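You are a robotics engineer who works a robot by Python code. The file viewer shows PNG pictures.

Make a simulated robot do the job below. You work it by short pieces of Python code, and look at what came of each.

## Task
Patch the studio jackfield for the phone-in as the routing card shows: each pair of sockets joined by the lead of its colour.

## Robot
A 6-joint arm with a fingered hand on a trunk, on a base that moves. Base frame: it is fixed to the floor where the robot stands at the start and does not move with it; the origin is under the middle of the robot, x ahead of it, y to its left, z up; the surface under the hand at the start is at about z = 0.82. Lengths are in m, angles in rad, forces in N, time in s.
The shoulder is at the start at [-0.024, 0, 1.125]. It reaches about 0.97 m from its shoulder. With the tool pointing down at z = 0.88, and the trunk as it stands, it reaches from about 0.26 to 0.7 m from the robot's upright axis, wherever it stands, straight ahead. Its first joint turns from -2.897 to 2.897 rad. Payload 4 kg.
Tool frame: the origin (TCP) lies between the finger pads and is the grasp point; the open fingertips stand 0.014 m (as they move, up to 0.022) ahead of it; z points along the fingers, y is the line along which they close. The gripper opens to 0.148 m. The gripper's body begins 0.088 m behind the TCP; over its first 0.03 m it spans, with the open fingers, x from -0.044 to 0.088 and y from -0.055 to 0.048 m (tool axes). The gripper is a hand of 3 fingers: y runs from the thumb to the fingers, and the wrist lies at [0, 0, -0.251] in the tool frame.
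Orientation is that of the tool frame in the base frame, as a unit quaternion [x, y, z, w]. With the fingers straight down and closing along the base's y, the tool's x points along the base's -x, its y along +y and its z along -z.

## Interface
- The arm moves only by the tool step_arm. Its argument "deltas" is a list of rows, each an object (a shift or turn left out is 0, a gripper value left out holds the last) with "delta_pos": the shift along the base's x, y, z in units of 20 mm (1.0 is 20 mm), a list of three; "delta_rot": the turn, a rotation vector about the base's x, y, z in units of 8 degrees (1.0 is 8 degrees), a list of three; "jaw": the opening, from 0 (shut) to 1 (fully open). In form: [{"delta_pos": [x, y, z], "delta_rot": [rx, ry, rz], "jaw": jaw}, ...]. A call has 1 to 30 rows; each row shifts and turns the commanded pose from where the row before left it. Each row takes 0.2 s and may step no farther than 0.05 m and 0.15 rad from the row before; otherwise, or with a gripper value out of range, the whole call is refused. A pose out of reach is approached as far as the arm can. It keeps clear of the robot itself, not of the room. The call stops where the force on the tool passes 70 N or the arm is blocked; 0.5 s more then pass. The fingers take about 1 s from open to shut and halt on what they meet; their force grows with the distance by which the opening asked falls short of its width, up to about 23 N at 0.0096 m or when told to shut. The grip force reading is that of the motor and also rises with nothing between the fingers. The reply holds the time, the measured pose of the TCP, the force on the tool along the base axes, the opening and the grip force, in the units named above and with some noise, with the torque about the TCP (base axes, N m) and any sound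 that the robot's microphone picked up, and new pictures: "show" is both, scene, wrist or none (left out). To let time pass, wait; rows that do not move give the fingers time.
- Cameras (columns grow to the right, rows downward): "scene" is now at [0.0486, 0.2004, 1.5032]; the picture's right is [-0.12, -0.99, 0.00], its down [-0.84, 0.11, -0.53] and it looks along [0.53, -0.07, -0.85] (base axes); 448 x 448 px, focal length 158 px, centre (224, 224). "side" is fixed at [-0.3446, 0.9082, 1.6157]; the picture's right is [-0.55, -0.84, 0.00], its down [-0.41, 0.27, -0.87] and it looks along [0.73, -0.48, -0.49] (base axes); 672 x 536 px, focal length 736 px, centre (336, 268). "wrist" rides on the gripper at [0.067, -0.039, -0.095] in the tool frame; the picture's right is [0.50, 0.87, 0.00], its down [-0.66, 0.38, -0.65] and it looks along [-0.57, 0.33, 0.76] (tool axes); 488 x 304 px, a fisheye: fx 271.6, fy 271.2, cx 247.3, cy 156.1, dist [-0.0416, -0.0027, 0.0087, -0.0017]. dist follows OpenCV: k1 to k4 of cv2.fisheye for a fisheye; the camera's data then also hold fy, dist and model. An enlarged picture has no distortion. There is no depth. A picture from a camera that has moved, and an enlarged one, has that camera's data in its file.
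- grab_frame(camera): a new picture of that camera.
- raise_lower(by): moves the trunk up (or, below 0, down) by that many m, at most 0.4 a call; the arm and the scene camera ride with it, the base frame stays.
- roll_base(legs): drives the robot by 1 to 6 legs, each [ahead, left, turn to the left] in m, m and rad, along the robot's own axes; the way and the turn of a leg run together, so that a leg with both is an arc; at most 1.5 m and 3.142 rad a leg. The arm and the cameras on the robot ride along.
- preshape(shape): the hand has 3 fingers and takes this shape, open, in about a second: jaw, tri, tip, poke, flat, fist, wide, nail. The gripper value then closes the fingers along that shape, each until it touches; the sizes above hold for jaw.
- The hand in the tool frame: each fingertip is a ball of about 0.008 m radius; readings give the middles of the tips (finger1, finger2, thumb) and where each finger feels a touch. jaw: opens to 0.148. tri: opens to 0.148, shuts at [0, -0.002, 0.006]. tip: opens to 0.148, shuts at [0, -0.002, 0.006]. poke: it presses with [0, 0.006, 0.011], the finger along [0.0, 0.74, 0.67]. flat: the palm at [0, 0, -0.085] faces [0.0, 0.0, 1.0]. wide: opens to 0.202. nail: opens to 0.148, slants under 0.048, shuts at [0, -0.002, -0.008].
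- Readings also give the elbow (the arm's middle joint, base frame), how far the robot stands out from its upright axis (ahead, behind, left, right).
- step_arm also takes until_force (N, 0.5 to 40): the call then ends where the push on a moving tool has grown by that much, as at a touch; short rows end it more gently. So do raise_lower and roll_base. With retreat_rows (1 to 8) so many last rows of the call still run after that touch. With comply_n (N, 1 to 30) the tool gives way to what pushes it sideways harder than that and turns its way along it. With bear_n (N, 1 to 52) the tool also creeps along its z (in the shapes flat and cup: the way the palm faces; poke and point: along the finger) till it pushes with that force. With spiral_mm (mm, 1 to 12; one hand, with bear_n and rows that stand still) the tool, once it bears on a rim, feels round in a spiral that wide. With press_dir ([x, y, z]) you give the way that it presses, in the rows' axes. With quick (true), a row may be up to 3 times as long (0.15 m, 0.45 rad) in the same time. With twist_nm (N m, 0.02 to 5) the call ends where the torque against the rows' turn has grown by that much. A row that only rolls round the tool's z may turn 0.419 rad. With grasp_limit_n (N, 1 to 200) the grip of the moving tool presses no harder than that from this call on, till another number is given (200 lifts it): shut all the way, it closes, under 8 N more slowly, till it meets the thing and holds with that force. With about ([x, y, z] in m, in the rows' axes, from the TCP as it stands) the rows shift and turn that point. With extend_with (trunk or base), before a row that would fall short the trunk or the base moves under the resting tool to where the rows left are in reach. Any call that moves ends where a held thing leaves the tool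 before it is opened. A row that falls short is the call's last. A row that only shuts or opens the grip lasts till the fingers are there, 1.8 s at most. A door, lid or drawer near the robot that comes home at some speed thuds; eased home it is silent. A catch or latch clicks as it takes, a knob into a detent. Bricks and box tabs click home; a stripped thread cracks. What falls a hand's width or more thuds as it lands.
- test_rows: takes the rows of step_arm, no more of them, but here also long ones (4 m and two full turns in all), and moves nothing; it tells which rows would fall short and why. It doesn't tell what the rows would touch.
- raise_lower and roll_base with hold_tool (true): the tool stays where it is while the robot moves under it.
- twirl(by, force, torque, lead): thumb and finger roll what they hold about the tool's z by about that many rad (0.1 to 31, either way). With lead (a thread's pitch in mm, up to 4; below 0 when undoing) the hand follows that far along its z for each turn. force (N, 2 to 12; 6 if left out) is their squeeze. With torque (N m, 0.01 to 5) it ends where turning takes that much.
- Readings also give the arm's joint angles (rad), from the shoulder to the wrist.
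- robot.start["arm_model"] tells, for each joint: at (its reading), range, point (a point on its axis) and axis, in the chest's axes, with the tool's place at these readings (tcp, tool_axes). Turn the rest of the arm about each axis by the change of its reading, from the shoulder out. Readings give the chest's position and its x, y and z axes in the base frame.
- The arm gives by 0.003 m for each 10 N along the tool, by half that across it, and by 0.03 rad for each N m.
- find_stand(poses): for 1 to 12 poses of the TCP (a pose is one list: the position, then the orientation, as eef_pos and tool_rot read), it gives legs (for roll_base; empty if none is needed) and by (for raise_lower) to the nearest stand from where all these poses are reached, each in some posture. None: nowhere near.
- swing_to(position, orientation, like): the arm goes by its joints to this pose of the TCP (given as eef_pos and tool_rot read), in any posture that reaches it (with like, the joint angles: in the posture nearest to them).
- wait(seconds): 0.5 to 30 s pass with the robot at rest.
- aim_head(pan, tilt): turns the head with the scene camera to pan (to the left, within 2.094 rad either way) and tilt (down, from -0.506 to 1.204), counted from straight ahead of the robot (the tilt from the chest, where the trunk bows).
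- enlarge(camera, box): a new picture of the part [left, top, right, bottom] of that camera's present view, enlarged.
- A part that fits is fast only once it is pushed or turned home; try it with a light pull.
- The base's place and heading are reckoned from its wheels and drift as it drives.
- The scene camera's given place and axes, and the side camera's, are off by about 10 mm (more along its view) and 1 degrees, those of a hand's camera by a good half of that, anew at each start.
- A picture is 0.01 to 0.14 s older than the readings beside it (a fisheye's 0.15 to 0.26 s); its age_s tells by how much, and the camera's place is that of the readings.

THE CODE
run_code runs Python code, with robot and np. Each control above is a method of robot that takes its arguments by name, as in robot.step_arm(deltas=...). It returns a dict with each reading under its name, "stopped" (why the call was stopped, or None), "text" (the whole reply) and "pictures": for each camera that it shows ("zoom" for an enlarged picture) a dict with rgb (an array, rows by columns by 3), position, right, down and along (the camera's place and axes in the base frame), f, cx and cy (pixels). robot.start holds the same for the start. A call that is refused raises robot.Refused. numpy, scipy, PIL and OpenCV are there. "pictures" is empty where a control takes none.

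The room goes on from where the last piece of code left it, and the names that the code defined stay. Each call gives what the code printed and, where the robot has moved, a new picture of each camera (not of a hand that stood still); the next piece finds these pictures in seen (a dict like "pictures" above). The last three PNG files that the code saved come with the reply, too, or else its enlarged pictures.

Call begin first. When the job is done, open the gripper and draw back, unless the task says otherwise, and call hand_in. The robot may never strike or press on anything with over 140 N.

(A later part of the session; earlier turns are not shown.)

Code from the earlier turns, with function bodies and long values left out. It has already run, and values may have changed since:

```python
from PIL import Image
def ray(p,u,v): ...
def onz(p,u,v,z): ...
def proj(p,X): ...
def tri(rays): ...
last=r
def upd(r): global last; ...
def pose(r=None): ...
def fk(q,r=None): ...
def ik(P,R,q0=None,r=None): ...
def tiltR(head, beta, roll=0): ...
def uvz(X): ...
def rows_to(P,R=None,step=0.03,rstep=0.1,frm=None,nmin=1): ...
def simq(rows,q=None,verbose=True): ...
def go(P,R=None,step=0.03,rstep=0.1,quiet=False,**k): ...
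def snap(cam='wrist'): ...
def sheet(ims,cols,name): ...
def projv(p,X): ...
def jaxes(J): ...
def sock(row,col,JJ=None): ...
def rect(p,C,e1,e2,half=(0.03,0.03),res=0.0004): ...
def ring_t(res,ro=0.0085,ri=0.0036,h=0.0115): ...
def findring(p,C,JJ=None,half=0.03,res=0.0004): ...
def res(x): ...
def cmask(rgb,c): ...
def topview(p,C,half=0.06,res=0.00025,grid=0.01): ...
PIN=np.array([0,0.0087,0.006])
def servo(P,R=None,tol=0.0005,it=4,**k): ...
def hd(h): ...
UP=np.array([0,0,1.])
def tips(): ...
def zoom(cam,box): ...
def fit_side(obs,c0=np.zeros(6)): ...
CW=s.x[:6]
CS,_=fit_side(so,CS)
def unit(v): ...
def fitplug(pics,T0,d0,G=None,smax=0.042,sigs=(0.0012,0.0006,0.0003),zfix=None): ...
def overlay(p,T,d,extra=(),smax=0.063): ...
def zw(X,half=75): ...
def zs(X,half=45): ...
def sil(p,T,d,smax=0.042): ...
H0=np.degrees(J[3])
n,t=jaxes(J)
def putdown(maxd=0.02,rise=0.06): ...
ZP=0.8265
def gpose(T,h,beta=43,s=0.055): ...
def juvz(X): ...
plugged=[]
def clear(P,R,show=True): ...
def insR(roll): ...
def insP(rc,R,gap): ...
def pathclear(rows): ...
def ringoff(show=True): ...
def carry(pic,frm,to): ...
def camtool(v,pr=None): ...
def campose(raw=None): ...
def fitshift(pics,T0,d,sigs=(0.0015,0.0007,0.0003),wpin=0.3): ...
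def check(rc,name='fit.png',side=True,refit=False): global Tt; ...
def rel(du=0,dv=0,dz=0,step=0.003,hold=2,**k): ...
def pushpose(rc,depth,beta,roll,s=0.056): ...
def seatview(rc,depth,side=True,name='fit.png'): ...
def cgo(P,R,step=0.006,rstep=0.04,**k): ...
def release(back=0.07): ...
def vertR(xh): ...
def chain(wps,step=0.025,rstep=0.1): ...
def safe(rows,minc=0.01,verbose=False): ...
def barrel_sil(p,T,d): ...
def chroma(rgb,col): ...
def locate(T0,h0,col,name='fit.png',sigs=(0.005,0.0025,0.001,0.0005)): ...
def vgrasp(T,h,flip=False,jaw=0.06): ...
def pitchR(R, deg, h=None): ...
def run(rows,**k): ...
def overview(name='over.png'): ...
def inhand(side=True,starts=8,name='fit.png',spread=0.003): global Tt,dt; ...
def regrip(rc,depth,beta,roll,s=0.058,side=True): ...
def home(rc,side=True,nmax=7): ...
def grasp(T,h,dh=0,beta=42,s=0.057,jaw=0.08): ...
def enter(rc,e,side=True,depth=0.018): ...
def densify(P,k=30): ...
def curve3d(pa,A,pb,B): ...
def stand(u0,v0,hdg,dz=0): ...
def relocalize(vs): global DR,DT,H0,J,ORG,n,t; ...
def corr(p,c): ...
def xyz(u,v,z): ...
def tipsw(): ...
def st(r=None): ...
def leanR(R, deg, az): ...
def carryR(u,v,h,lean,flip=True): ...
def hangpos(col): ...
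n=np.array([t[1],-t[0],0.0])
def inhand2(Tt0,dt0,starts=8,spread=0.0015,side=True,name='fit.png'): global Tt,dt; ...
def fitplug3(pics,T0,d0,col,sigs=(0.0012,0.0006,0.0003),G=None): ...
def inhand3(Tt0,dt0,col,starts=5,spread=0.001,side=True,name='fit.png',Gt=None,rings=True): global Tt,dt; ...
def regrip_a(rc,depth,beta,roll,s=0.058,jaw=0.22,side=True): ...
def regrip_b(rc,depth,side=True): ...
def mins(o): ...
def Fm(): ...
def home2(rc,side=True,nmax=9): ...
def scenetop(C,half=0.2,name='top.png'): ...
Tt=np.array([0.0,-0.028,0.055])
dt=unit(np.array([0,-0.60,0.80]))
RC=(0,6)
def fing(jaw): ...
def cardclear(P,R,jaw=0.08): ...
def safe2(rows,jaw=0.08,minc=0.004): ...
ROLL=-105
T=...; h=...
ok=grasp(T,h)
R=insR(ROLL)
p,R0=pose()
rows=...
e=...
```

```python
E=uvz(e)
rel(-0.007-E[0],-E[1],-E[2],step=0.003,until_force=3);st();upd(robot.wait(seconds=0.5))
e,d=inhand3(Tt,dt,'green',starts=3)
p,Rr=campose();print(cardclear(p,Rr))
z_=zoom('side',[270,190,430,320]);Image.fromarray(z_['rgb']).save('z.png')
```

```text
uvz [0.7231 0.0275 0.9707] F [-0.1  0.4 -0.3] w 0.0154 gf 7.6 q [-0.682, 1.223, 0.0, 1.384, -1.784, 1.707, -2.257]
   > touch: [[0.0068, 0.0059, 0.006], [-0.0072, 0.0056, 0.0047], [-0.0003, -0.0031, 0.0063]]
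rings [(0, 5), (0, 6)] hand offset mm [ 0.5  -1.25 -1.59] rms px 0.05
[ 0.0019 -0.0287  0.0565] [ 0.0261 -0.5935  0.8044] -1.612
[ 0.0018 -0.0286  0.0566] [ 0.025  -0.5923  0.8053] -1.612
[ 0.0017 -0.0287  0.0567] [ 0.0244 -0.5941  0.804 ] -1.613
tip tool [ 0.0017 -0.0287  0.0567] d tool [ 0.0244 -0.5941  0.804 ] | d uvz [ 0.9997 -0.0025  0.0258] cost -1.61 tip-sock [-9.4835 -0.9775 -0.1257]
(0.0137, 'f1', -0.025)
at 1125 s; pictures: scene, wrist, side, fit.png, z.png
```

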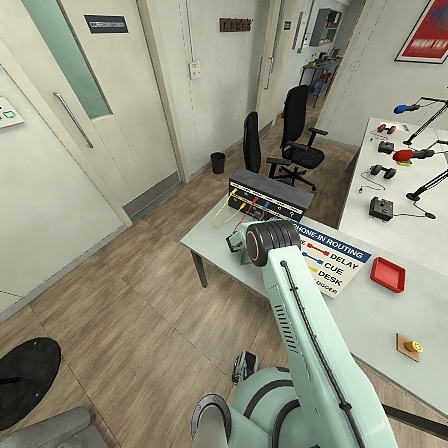

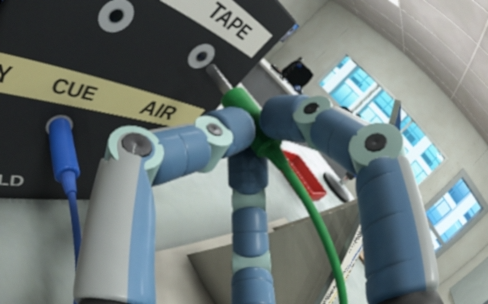

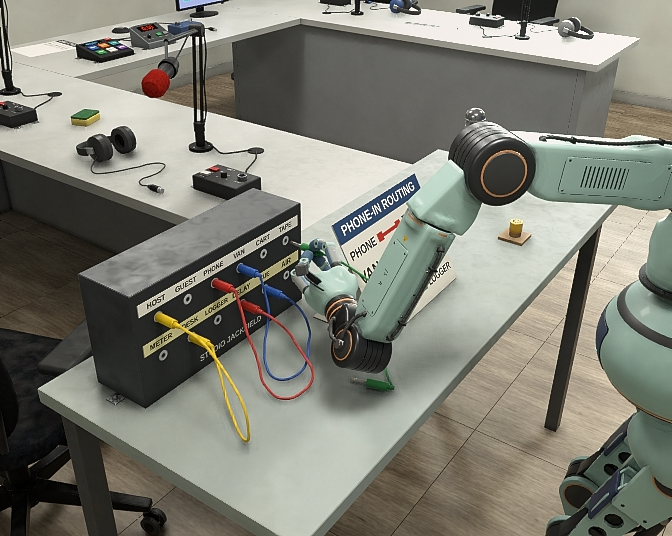

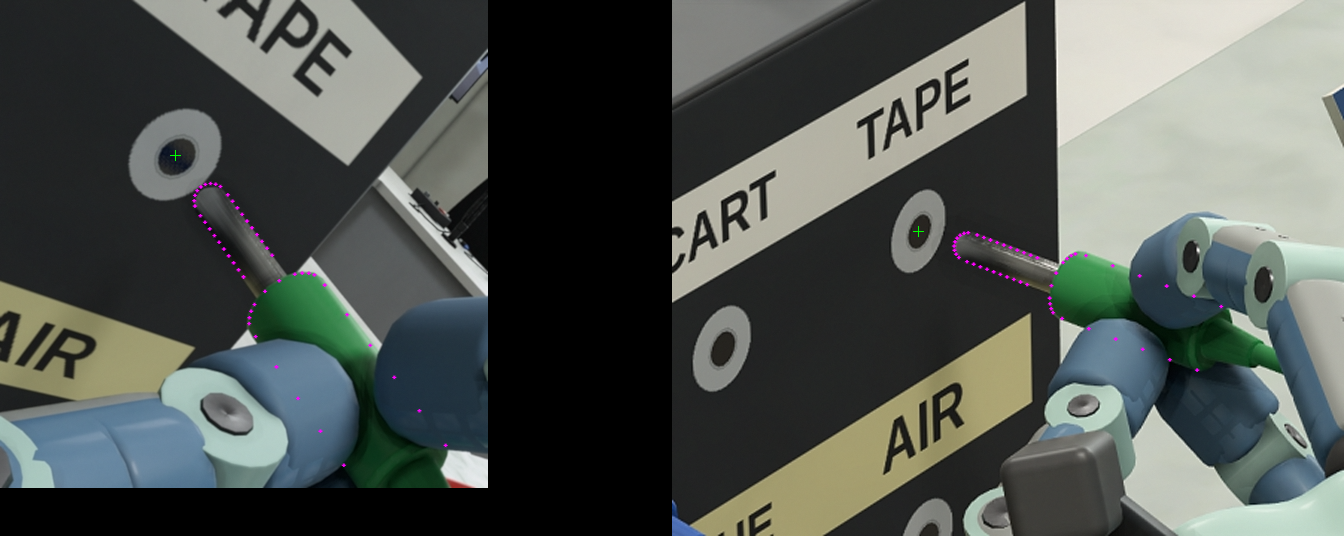

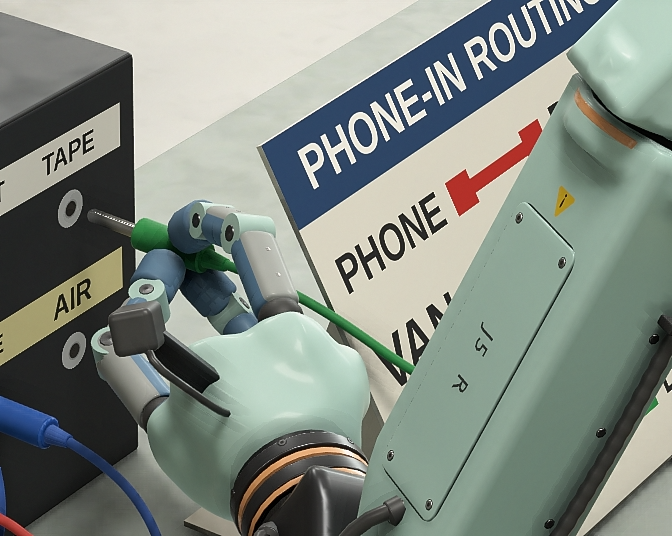

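```python
E=uvz(e)
rel(0.004,-E[1],-E[2],step=0.002);e,d=inhand3(Tt,dt,'green',starts=2);E=uvz(e)
if np.hypot(E[1],E[2])<0.0013:
    rel(0,-0.6*E[1],-0.6*E[2],hold=0)
    rel(0.010-E[0],step=0.0012,until_force=3.5);st();e,dl=check(RC);E=uvz(e)
    if not last['stopped'] and E[0]>0.006:
        rel(0.0185-E[0],step=0.001,until_force=5.5);st();tips();e,dl=check(RC)
```

```text
rings [(0, 5), (0, 6)] hand offset mm [-1.2  -0.73 -1.85] rms px 0.06
[ 0.0018 -0.0295  0.0582] [ 0.0613 -0.624   0.7791] -1.498
[ 0.0018 -0.0295  0.0583] [ 0.0608 -0.6242  0.7789] -1.498
tip tool [ 0.0018 -0.0295  0.0582] d tool [ 0.0613 -0.624   0.7791] | d uvz [0.9976 0.0447 0.0521] cost -1.5 tip-sock [-2.7513 -0.3593 -0.1897]
uvz [0.7417 0.0253 0.9713] F [ 0.1  0.2 -0.3] w 0.0158 gf 10.5 q [-0.66, 1.239, 0.0, 1.328, -1.806, 1.686, -2.292]
   > touch: [[0.0068, 0.0063, 0.0053], [-0.0071, 0.0042, 0.0047], [-0.0004, -0.0021, 0.0054]]
rings [(0, 5)] hand offset mm [-0.29  0.54 -1.78] rms px 0.0
tip-socket mm [10.1 -1.4  0.3] d [0.998 0.045 0.053]
STOPPED stopped in row 8: the force on the tool changed by as much as was asked; the commanded pos
uvz [0.7453 0.0262 0.9708] F [-2.6  1.5 -0.1] w 0.015 gf 9.8 q [-0.654, 1.246, 0.0, 1.312, -1.813, 1.681, -2.302]
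   > touch: [[0.0073, 0.0048, 0.0047], [-0.0072, 0.005, 0.005], [-0.0004, -0.0024, 0.0065]]
   > stopped in row 8: the force on the tool changed by as much as was asked; the commanded pose now lies on the row's line, as far alo
w 0.015 gf 9.8 tips [[0.0125, 0.0043, 0.0038], [-0.0117, 0.0036, 0.004], [0.0014, -0.0072, 0.002]] r [0.0132 0.0122 0.0073]
rings [(0, 5)] hand offset mm [-0.79 -1.2  -0.6 ] rms px 0.0
tip-socket mm [13.8 -1.4  0.3] d [0.998 0.043 0.051]
at 1133 s; pictures: scene, wrist, side, fit.png
```

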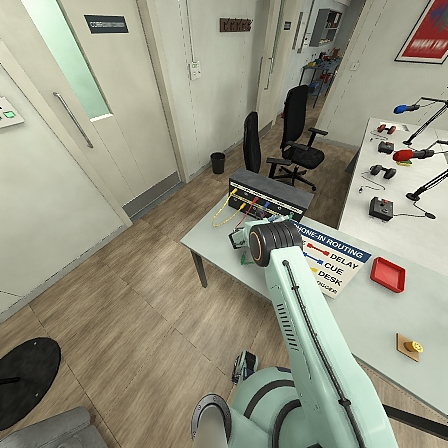

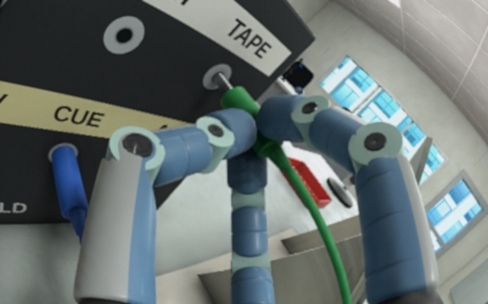

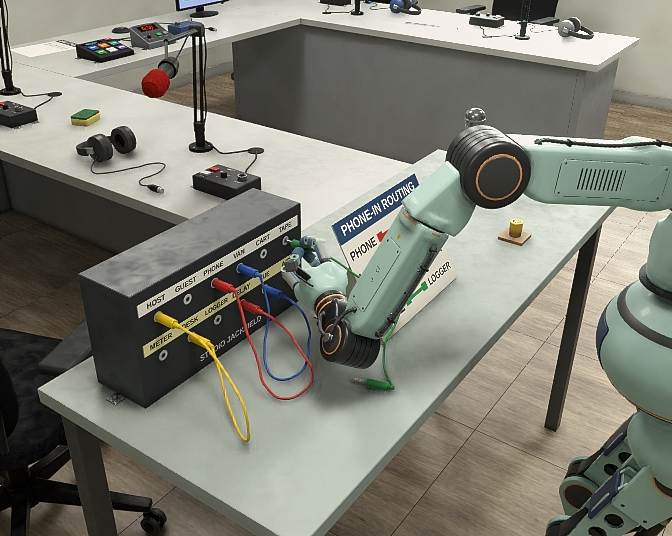

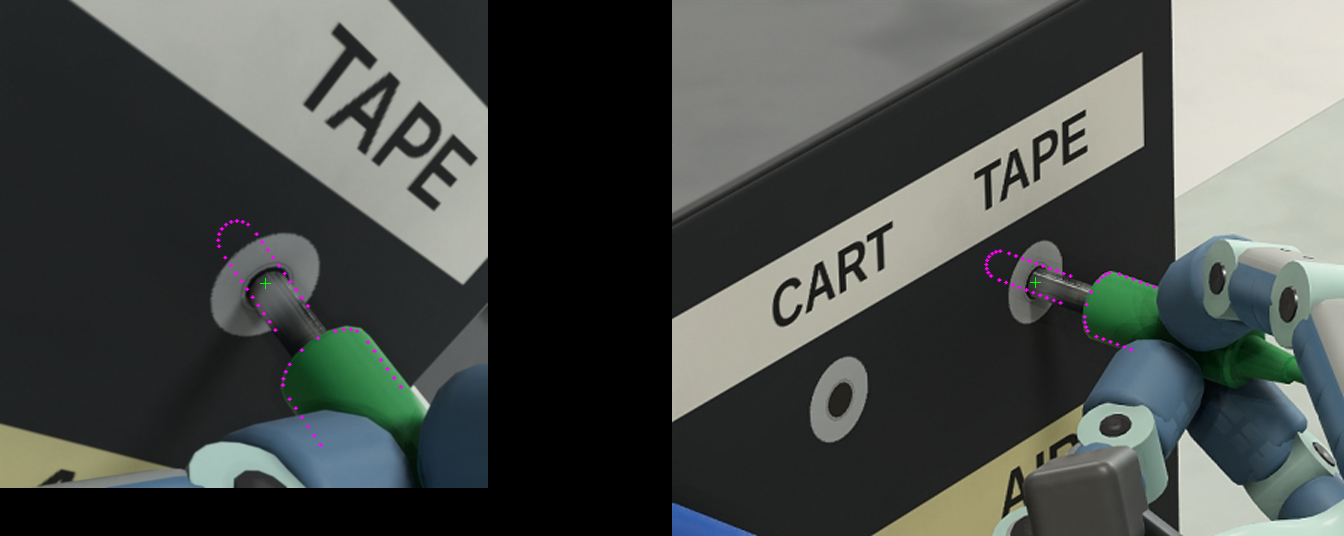

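```python
print(cardclear(*pushpose(RC,0.013,35,ROLL,0.058),0.21))
regrip_a(RC,0.013,35,ROLL,jaw=0.21)
```

```text
(0.0094, 'f1', -0.037)
rings [(0, 5)] hand offset mm [-1.31 -1.64 -1.64] rms px 0.0
{'table': (0.055, 'wrist'), 'card': (-0.014, 'f2k'), 'box': (0.03, 'thd'), (1, 5): (0.035, 'palm'), (1, 2): (0.155, 'palm'), (0, 1): (0.188, 'cam'), (0, 4): (0.033, 'cam'), (1, 4): (0.055, 'palm'), (0, 3): (0.071, 'cam')}
rings [(0, 5)] hand offset mm [-0.99 -1.63 -0.85] rms px 0.0
err [ 0.7113  1.013  -1.5923]
uvz [0.7456 0.0227 0.9743] F [ 0.1  0.3 -0.4] w 0.0324 gf 0.1 q [-0.648, 1.21, 0.0, 1.382, -1.84, 1.662, -2.267]
rings [(0, 5)] hand offset mm [-0.44 -0.18 -0.99] rms px 0.0
at 1138 s; pictures: scene, wrist, side, fit.png
```

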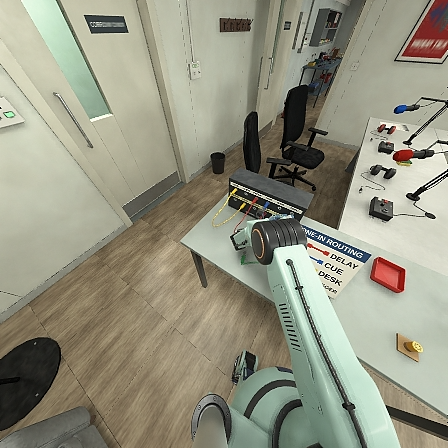

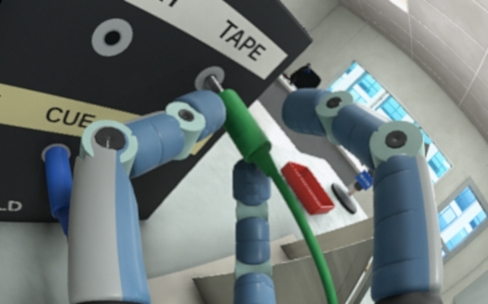

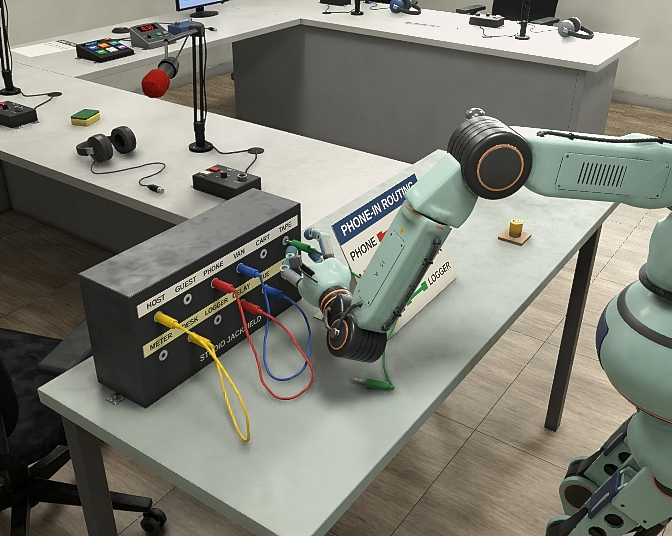

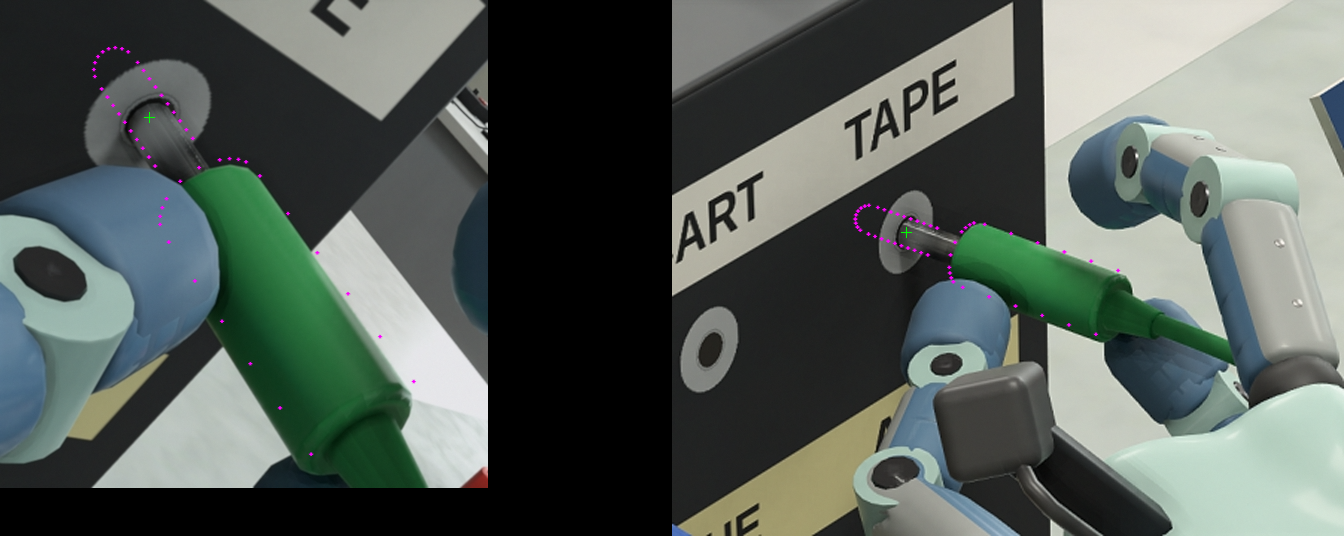

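```python
regrip_b(RC,0.012)
if last['grip_force']>5: print(home2(RC))
```

```text
uvz [0.7454 0.0223 0.9757] F [1.5 1.1 0.1] w 0.0221 gf 22.4 q [-0.646, 1.21, 0.0, 1.382, -1.843, 1.66, -2.265]
   > touch: [[0.0047, 0.0046, 0.0019], [-0.0071, 0.0058, 0.0032], [-0.001, -0.0102, 0.0061]]
w 0.0221 gf 22.4 tips [[0.0101, 0.0049, 0.0029], [-0.0126, 0.0065, 0.0033], [-0.0001, -0.0139, 0.0027]] r [0.0112 0.0142 0.0139]
rings [(0, 5)] hand offset mm [-0.75 -0.93 -1.01] rms px 0.0
uvz [0.7488 0.0228 0.9755] F [-2.8  2.7  0. ] w 0.0222 gf 23.3 q [-0.642, 1.211, 0.0, 1.374, -1.848, 1.655, -2.272]
   > touch: [[0.0049, 0.0045, 0.0021], [-0.0081, 0.0063, 0.0033], [-0.0017, -0.0101, 0.0053]]
uvz [0.7531 0.0233 0.9751] F [-4.   2.1  0.1] w 0.0221 gf 22.7 q [-0.639, 1.218, 0.0, 1.358, -1.852, 1.651, -2.281]
   > touch: [[0.0057, 0.0062, 0.0017], [-0.0077, 0.0067, 0.003], [-0.0004, -0.0088, 0.0059]]
uvz [0.7554 0.0227 0.9753] F [-9.1  2.3  0.5] w 0.0223 gf 23.0 q [-0.635, 1.223, 0.0, 1.344, -1.854, 1.649, -2.29]
   > touch: [[0.0052, 0.0072, 0.0022], [-0.0079, 0.0065, 0.0029], [-0.0015, -0.0084, 0.0057]]
uvz [0.7592 0.0239 0.9755] F [-9.2  1.6 -0.2] w 0.0225 gf 22.9 q [-0.63, 1.229, 0.0, 1.328, -1.857, 1.642, -2.3]
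   > touch: [[0.0055, 0.0065, 0.0012], [-0.0081, 0.0075, 0.0024], [-0.0011, -0.0076, 0.0064]]
uvz [0.7618 0.0231 0.9754] F [-9.   1.3  0.1] w 0.0223 gf 22.5 q [-0.628, 1.234, 0.0, 1.312, -1.859, 1.639, -2.309]
   > touch: [[0.0049, 0.0067, 0.0017], [-0.0082, 0.0077, 0.0015], [-0.0002, -0.008, 0.0051]]
uvz [0.7668 0.0232 0.9744] F [-10.9   1.5  -0.2] w 0.0219 gf 23.5 q [-0.623, 1.239, 0.0, 1.299, -1.862, 1.634, -2.316]
   > touch: [[0.0054, 0.0067, 0.0025], [-0.0078, 0.0077, 0.0033], [-0.0012, -0.008, 0.0049]]
   > heard: snap
after snap [-14.3   0.8   0. ]
pull [3.2 1.4 0.5] after 6
uvz [0.7661 0.025  0.9747] F [-2.8  1.7  0.2] w 0.021 gf 22.7 q [-0.625, 1.234, 0.0, 1.309, -1.864, 1.635, -2.311]
   > touch: [[0.0046, 0.0067, 0.0031], [-0.0081, 0.0062, 0.002], [-0.0006, -0.0078, 0.0061]]
rings [(0, 5)] hand offset mm [-1.29 -1.14 -1.58] rms px 0.0
True
at 1161 s; pictures: scene, wrist, side, fit.png
```

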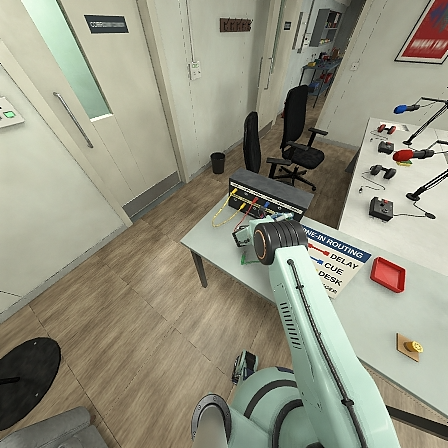

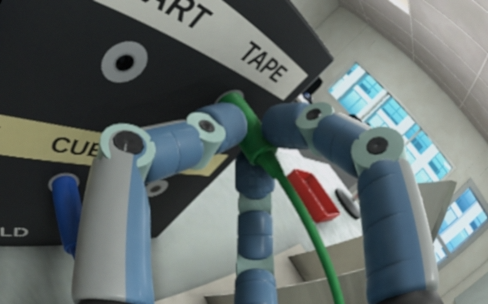

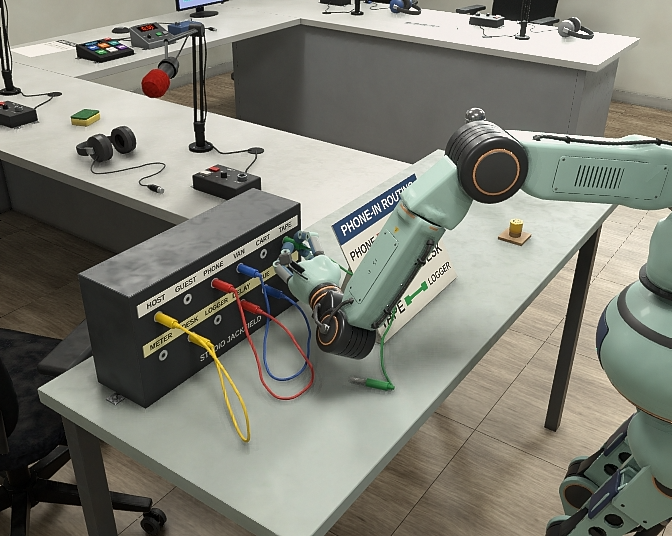

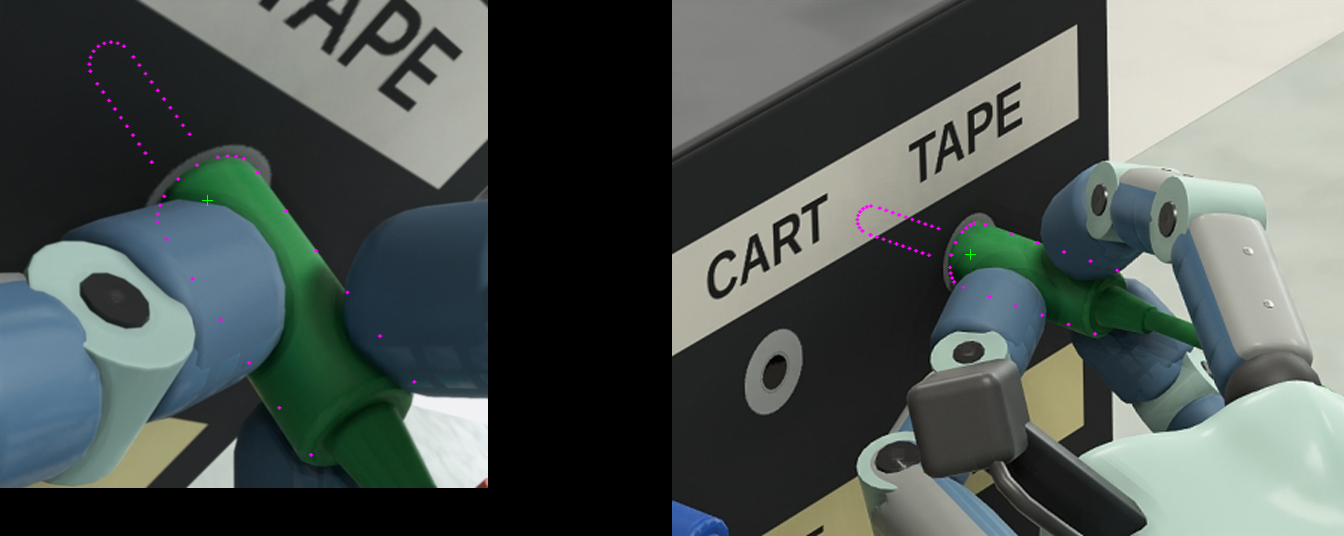

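```python
upd(robot.step_arm(deltas=[{'jaw':0.21},{},{}]));rel(-0.004,0.001,hold=0)
p,Rr=pose()
rows=chain([(p-0.02*n+0.022*t+0.003*UP,Rr),(p-0.07*n+0.06*t+0.015*UP,Rr)],step=0.005)
if safe2(rows,0.21):
    run(rows,until_force=4);st();plugged.append(RC);seatview(RC,0.030)
```

```text
card (0.0175, 'f1', -0.043) {'box': (0.015, 'thd'), (1, 5): (0.027, 'palm'), (0, 4): (0.006, 'thk')} ik 0.0 end q [-0.79  1.2   0.    1.35 -1.73  1.72 -2.32] min|q5| 1.64
uvz [0.6921 0.0842 0.99  ] F [ 0.7  0.2 -0.4] w 0.0313 gf 0.0 q [-0.789, 1.204, 0.0, 1.344, -1.728, 1.726, -2.325]
rings [(0, 5)] hand offset mm [-1.33 -1.37 -1.33] rms px 0.01
at 1168 s; pictures: scene, wrist, side, fit.png
```

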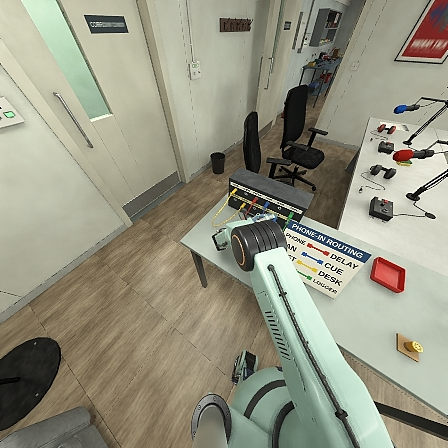

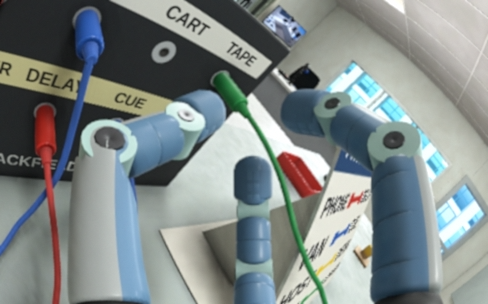

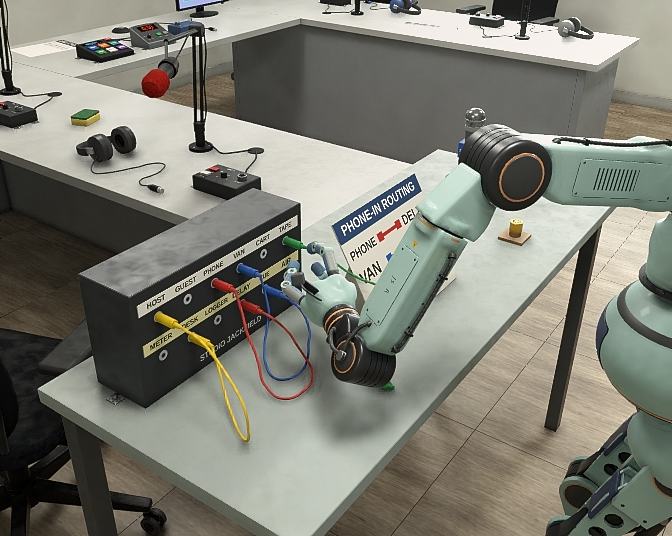

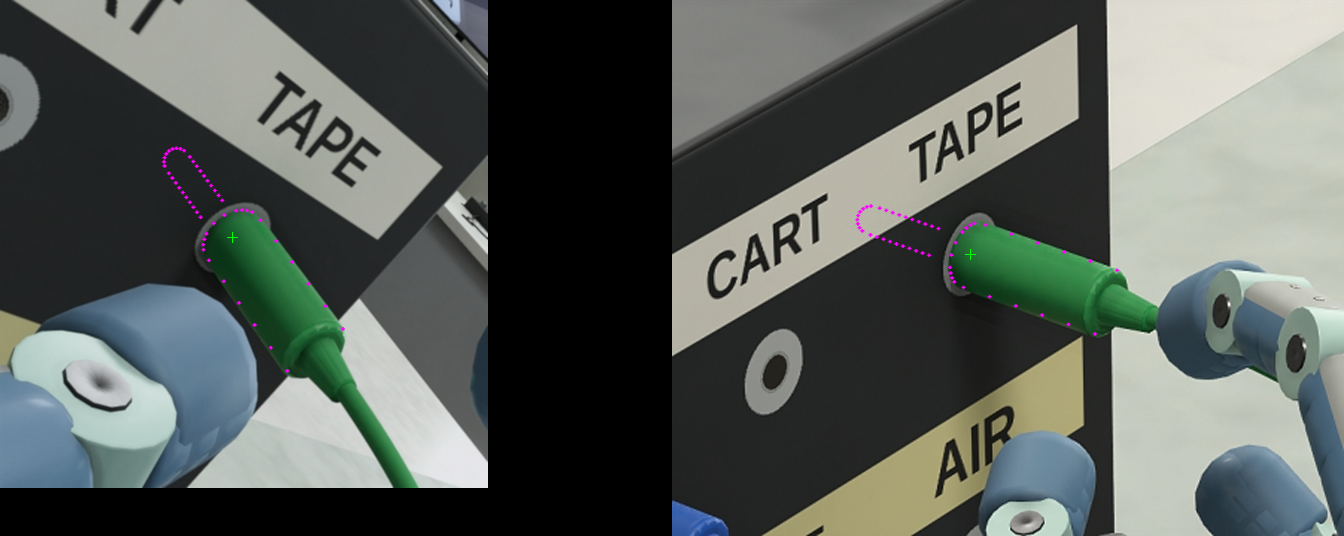

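```python
p,Rr=pose()
rows=chain([(xyz(0.66,0.10,1.04),Rr),(xyz(0.62,0.12,1.06),tiltR(H0,42,-55)),(xyz(0.58,0.12,1.08),tiltR(H0,50,0))],step=0.012,rstep=0.09)
if safe2(rows,0.21):
    run(rows);st();overview()
```

```text
card (0.0459, 'f2', -0.013) {(0, 4): (0.029, 'thk')} ik 0.0 end q [-0.82  0.33  0.    1.95 -1.15  0.68 -1.31] min|q5| 0.68
uvz [0.5795 0.1204 1.0803] F [-0.1 -0.2 -0.2] w 0.0317 gf 0.0 q [-0.819, 0.332, 0.0, 1.958, -1.157, 0.675, -1.3]
at 1174 s; pictures: scene, wrist, side, over.png
```

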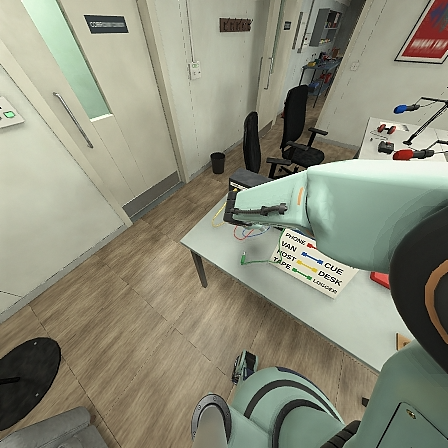

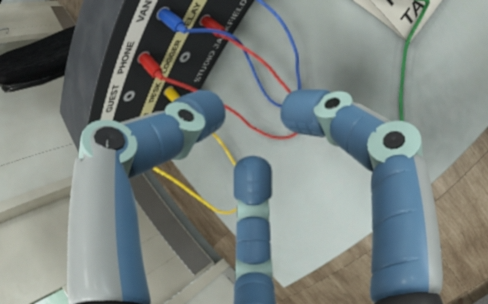

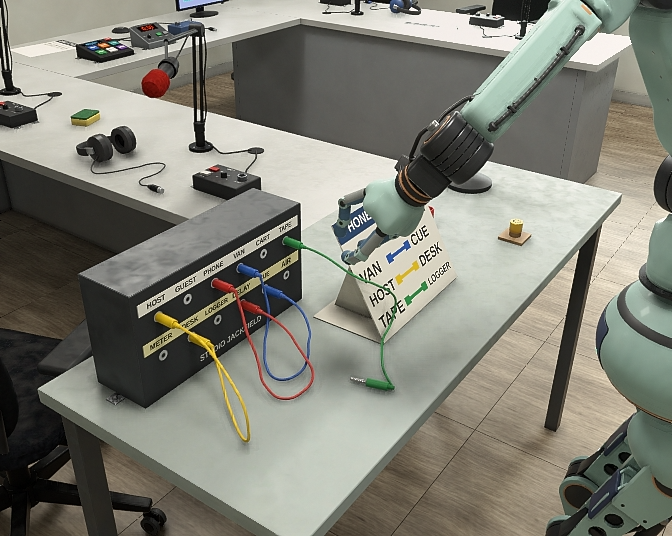

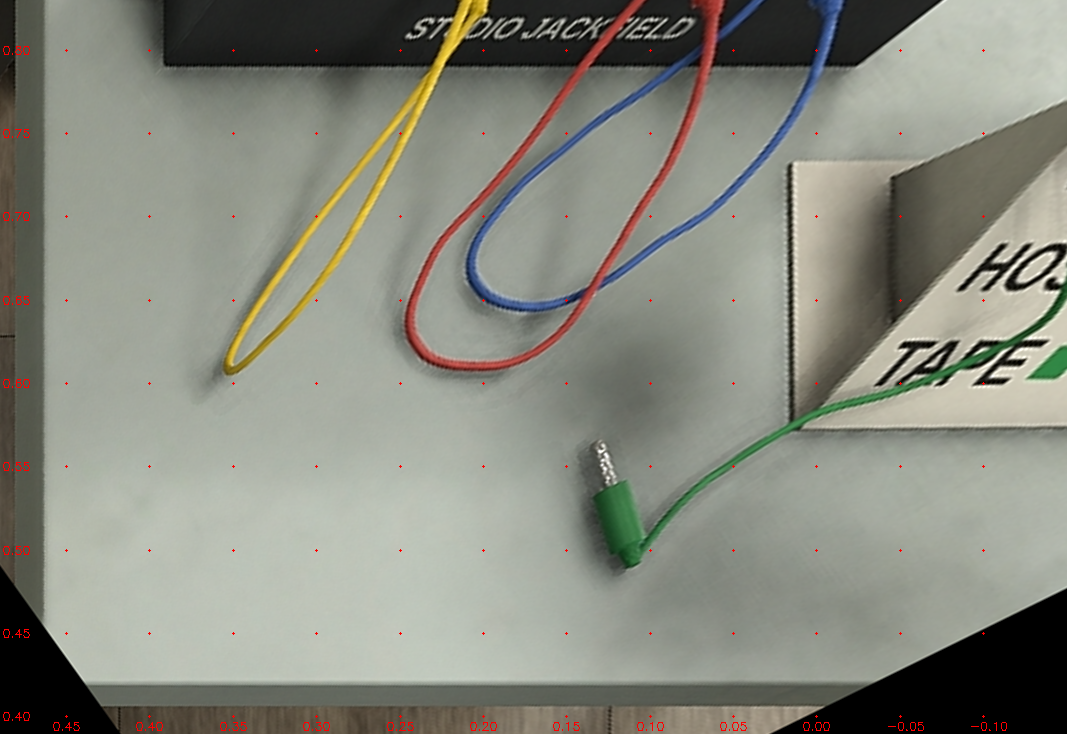

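```python
za=corr(zoom('side',[320,300,440,396]),CS);Image.fromarray(za['rgb']).save('z.png')
zb=scenetop(xyz(0.55,0.08,0.826),half=0.14)
```

```text
at 1174 s; pictures: z.png, top.png
```

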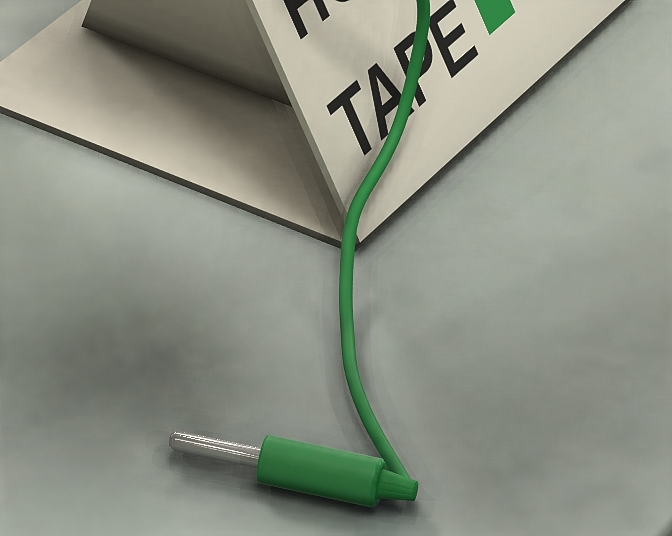

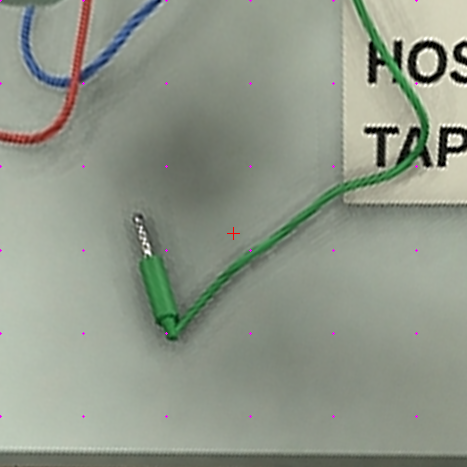

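```python
T=xyz(0.566,0.131,ZP);h=H0+14
C=T-0.048*hd(h);Pv=np.r_[C[:2],0.885];Ph=np.r_[C[:2],1.02]
rows=chain([(Ph,vertR(h+180)),(Pv,vertR(h+180))],step=0.012,rstep=0.1)
if safe2(rows,0.25):
    upd(robot.step_arm(deltas=[{'jaw':0.25}]));run(rows);st();upd(robot.wait(seconds=0.5));T,h=locate(T,h,'green')
```

```text
card (0.084, 'th', -0.043) {} ik 0.0 end q [-0.64  0.7   0.    1.76 -0.1   0.61 -0.96] min|q5| 0.61
uvz [0.52   0.1212 0.8861] F [-0.7  0.7 -0.5] w 0.0374 gf 0.0 q [-0.637, 0.705, 0.0, 1.752, -0.089, 0.613, -0.979]
plug tip uvz [0.5678 0.1295 0.8265] rel heading 16.8 cost -0.59
at 1181 s; pictures: scene, wrist, side, fit.png
```

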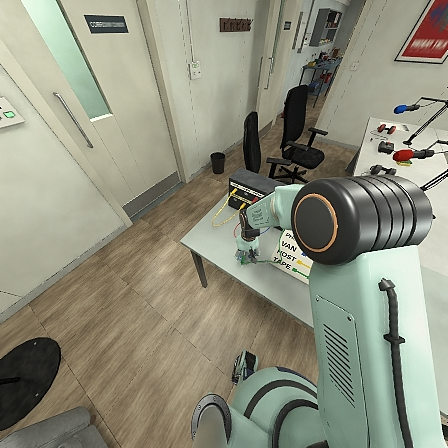

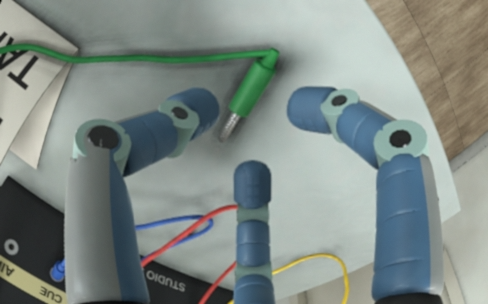

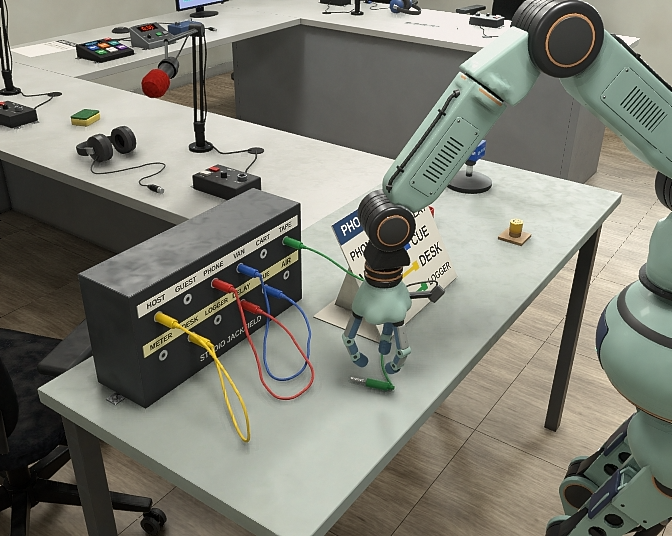

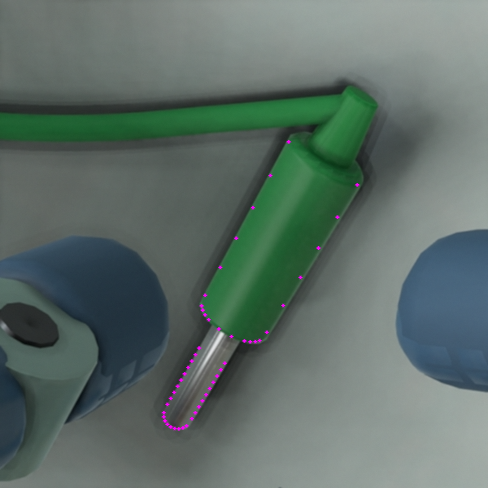

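```python
ok=vgrasp(T+0.005*hd(h),h,flip=False)
if ok:
    rel(dz=0.016,step=0.003);st();tips()
    rows=chain([(xyz(0.562,0.135,0.852),vertR(H0+25+180))],step=0.004,rstep=0.03)
    if safe2(rows): run(rows+[{},{},{}]);st();overview()
```

```text
lateral err mm [-0.9678 -0.2158  0.    ]
STOPPED stopped in row 9: the force on the tool changed by as much as was asked; the commanded pos
uvz [0.5228 0.1303 0.8354] F [0.  0.  0.9] w 0.0415 gf 0.1 q [-0.646, 0.824, 0.0, 1.698, -0.113, 0.553, -0.983]
   > touch: [[0.0211, 0.0164, 0.0144], -, -]
   > stopped in row 9: the force on the tool changed by as much as was asked; the commanded pose now lies on the row's line, as far alo
[[0.4961 0.1372 0.8291]
 [0.5427 0.151  0.8292]
 [0.5307 0.1034 0.8295]]
uvz [0.5229 0.1304 0.8353] F [-0.2 -0.1  1. ] w 0.0174 gf 20.8 q [-0.646, 0.824, 0.0, 1.698, -0.115, 0.553, -0.983]
   > touch: [-, -, [-0.0003, -0.0134, 0.0063]]
w 0.0174 gf 20.8 tips [[0.0058, 0.007, 0.0021], [-0.0048, 0.0074, 0.0016], [-0.0003, -0.0168, 0.0052]] r [0.0091 0.0088 0.0168]
uvz [0.5207 0.1297 0.8494] F [ 0.4  0.1 -0.5] w 0.0178 gf 21.0 q [-0.649, 0.792, 0.0, 1.71, -0.112, 0.574, -0.983]
   > touch: [-, -, [-0.0003, -0.0122, 0.0072]]
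w 0.0178 gf 21.0 tips [[0.0058, 0.007, 0.0021], [-0.0048, 0.0074, 0.0016], [0.0002, -0.0166, 0.0052]] r [0.0091 0.0088 0.0166]
card (0.0673, 'th', -0.043) {'table': (0.018, 'tht')} ik 0.0 end q [-0.6   0.84  0.    1.58 -0.09  0.65 -1.2 ] min|q5| 0.58
uvz [0.5633 0.134  0.8512] F [ 0.1  0.4 -0.1] w 0.0178 gf 21.6 q [-0.599, 0.841, 0.0, 1.58, -0.084, 0.641, -1.215]
   > touch: [-, -, [0.0005, -0.0116, 0.0066]]
at 1194 s; pictures: scene, wrist, side, over.png
```

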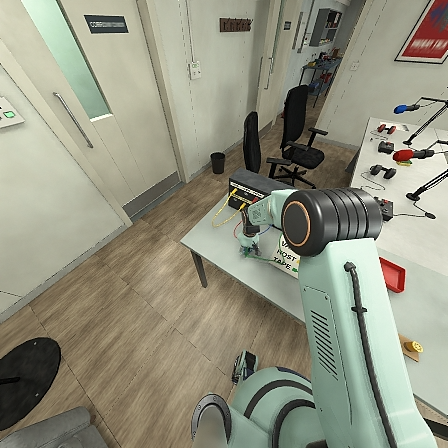

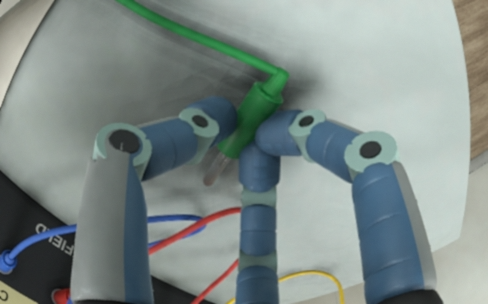

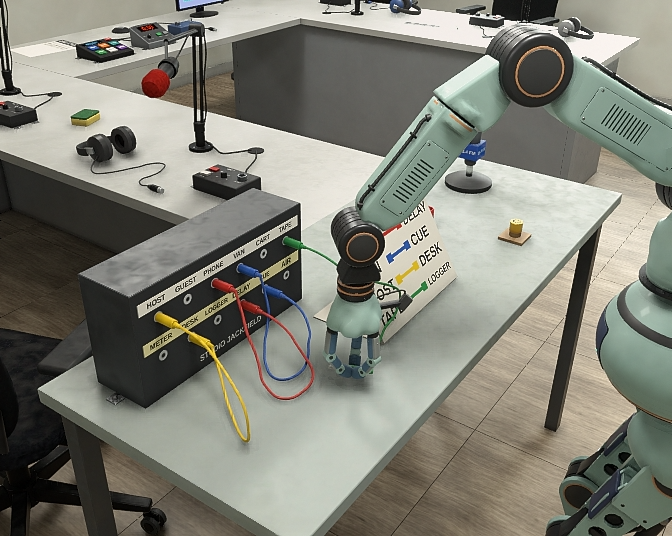

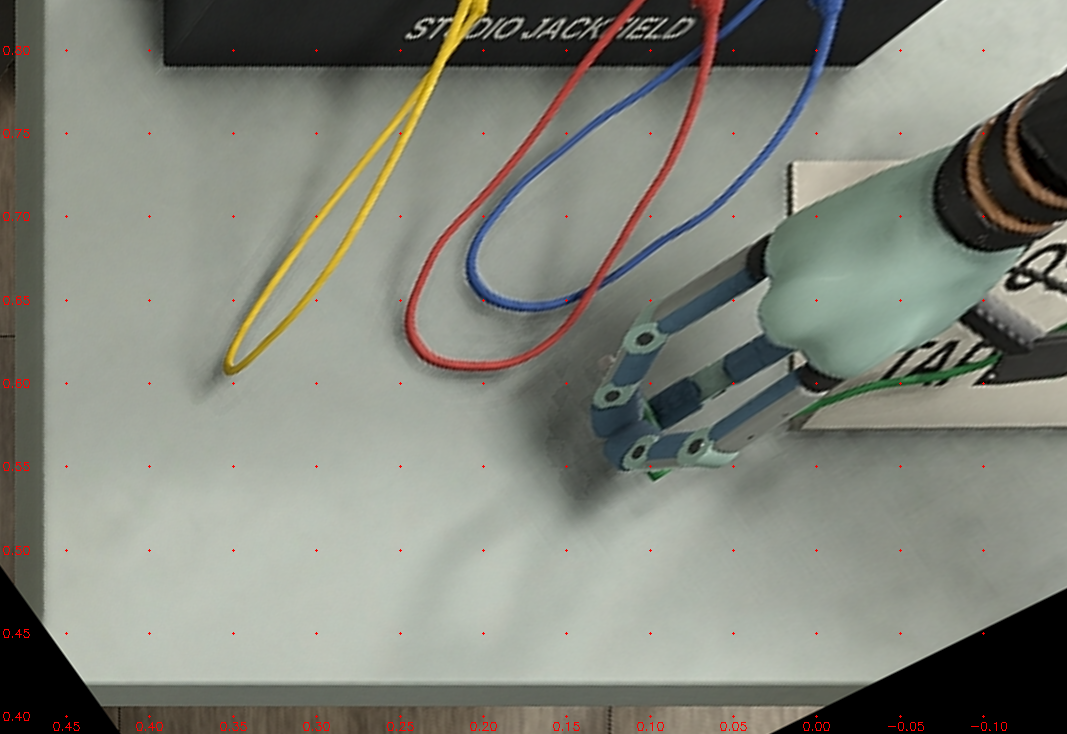

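```python
hh=36
Cc=np.array([0.553,0.108])+0.035*np.array([np.cos(np.radians(hh)),np.sin(np.radians(hh))])+0.007*np.array([-np.sin(np.radians(hh)),np.cos(np.radians(hh))])
print(Cc)
Pg,Rg=gpose(xyz(0.553,0.108,0.826)+0.078*hd(H0+hh),H0+hh,beta=42,s=0.05)
print(ik(Pg,Rg,np.array([-0.9,0.95,0,1.8,-2.6,0.55,-0.3])),cardclear(Pg,Rg,0.24))
rows=chain([(xyz(Cc[0],Cc[1],0.85),vertR(H0+hh+180))],step=0.004,rstep=0.03)
if safe2(rows):
    run(rows+[{}]);p,_=pose()
    run(rows_to(p-0.022*UP,step=0.0015),until_force=1.5);st()
    upd(robot.step_arm(deltas=[{'jaw':0.22},{},{},{}]));upd(robot.wait(seconds=1));st()
    w=corr(snap(),CW);Image.fromarray(topview(w,xyz(0.56,0.09,0.826),half=0.10,res=0.0004,grid=0.02)).save('top.png')
```

```text
[0.5772 0.1342]
(array([-0.64  ,  0.8552,  0.    ,  2.1476, -2.8623,  0.78  , -0.144 ]), np.float64(0.011195645941156716)) (0.03, 'cam', -0.1)
card (0.0657, 'th', -0.043) {'table': (0.018, 'f1t')} ik 0.0 end q [-0.59  0.86  0.    1.53 -0.08  0.68 -1.42] min|q5| 0.65
STOPPED stopped in row 13: the force on the tool changed by as much as was asked; the commanded po
uvz [0.5781 0.1357 0.8359] F [-0.4 -0.8  1. ] w 0.0179 gf 21.3 q [-0.581, 0.895, 0.0, 1.517, -0.079, 0.651, -1.417]
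   > touch: [-, -, [0.0003, -0.0118, 0.0054]]
   > stopped in row 13: the force on the tool changed by as much as was asked; the commanded pose now lies on the row's line, as far al
uvz [0.5781 0.1357 0.836 ] F [0.3 0.2 1. ] w 0.0312 gf 0.0 q [-0.583, 0.894, 0.0, 1.517, -0.079, 0.649, -1.417]
   > touch: [-, -, [0.0015, -0.0262, 0.0151]]
at 1202 s; pictures: scene, wrist, side, top.png
```

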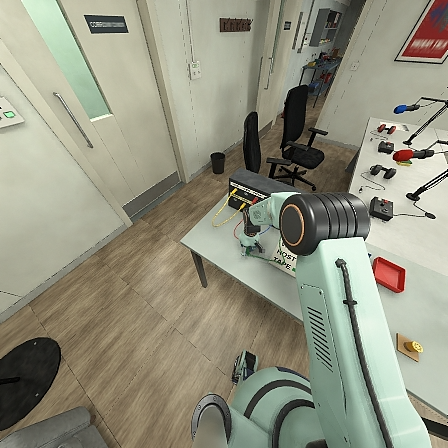

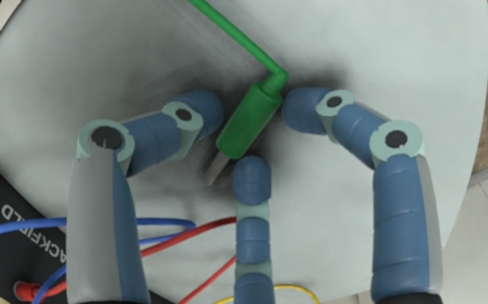

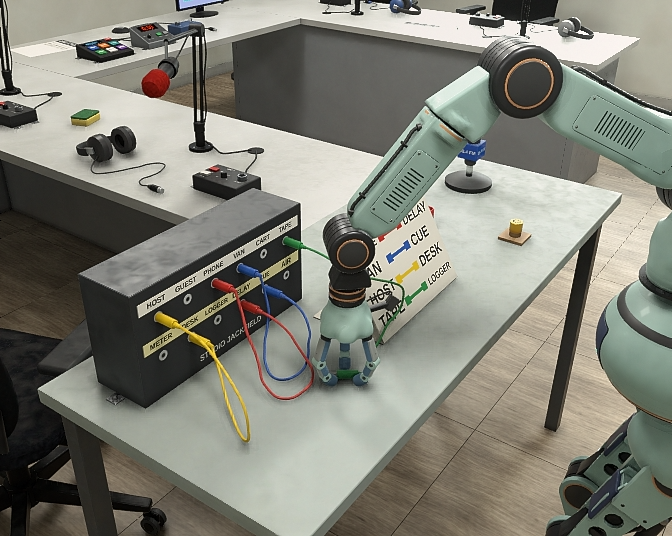

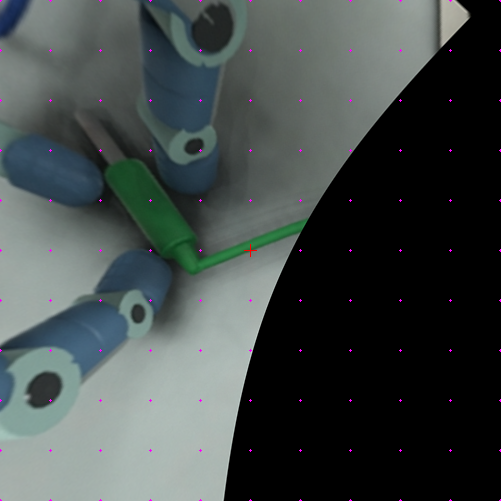

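```python
upd(robot.step_arm(deltas=[{'jaw':0.25},{},{}]))
p,_=pose();run(rows_to(p+0.06*UP,step=0.008));upd(robot.wait(seconds=0.5));st()
T,h=locate(xyz(0.553,0.110,ZP)+0.078*hd(H0+36),H0+36,'green')
for beta in (42,45):
  for hq in (26,28,30,32,34):
    Rg=tiltR(H0+hq,beta);Pg=np.array([T[0],T[1],0.828])-0.05*hd(h)-Rg.apply(PIN)
    q,er=ik(Pg,Rg,np.array([-0.7,0.85,0,2.1,-2.7,0.7,-0.2]));print(beta,hq,q.round(2),round(er,4),cardclear(Pg,Rg,0.24))
wv=corr(snap(),CW)
za=corr(zoom('side',[310,290,440,394]),CS);Image.fromarray(za['rgb']).save('z.png')
```

```text
uvz [0.577  0.1347 0.894 ] F [0.  0.5 0.2] w 0.0363 gf 0.0 q [-0.586, 0.78, 0.0, 1.541, -0.07, 0.74, -1.422]
plug tip uvz [0.6173 0.15   0.8265] rel heading 36.0 cost -0.57
42 26 [-0.69  0.87  0.    2.13 -2.7   0.79 -0.11] 0.0 (0.0412, 'f1', -0.043)
42 28 [-0.67  0.86  0.    2.14 -2.76  0.79 -0.11] 0.0 (0.0396, 'f1', -0.043)
42 30 [-0.65  0.86  0.    2.14 -2.81  0.79 -0.1 ] 0.0 (0.0381, 'f1', -0.043)
42 32 [-0.64  0.86  0.    2.15 -2.86  0.79 -0.1 ] 0.0006 (0.0363, 'cam', -0.1)
42 34 [-0.64  0.86  0.    2.15 -2.86  0.79 -0.12] 0.0055 (0.0342, 'cam', -0.1)
45 26 [-0.68  0.84  0.    2.11 -2.68  0.7  -0.14] 0.0 (0.0415, 'cam', -0.1)
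45 28 [-0.66  0.84  0.    2.12 -2.74  0.7  -0.13] 0.0 (0.0394, 'cam', -0.1)
45 30 [-0.65  0.84  0.    2.12 -2.8   0.7  -0.12] 0.0 (0.0373, 'cam', -0.1)
45 32 [-0.63  0.84  0.    2.13 -2.85  0.7  -0.11] 0.0 (0.0354, 'cam', -0.1)
45 34 [-0.63  0.84  0.    2.13 -2.86  0.7  -0.13] 0.0039 (0.0335, 'cam', -0.1)
at 1206 s; pictures: scene, wrist, side, fit.png, z.png
```

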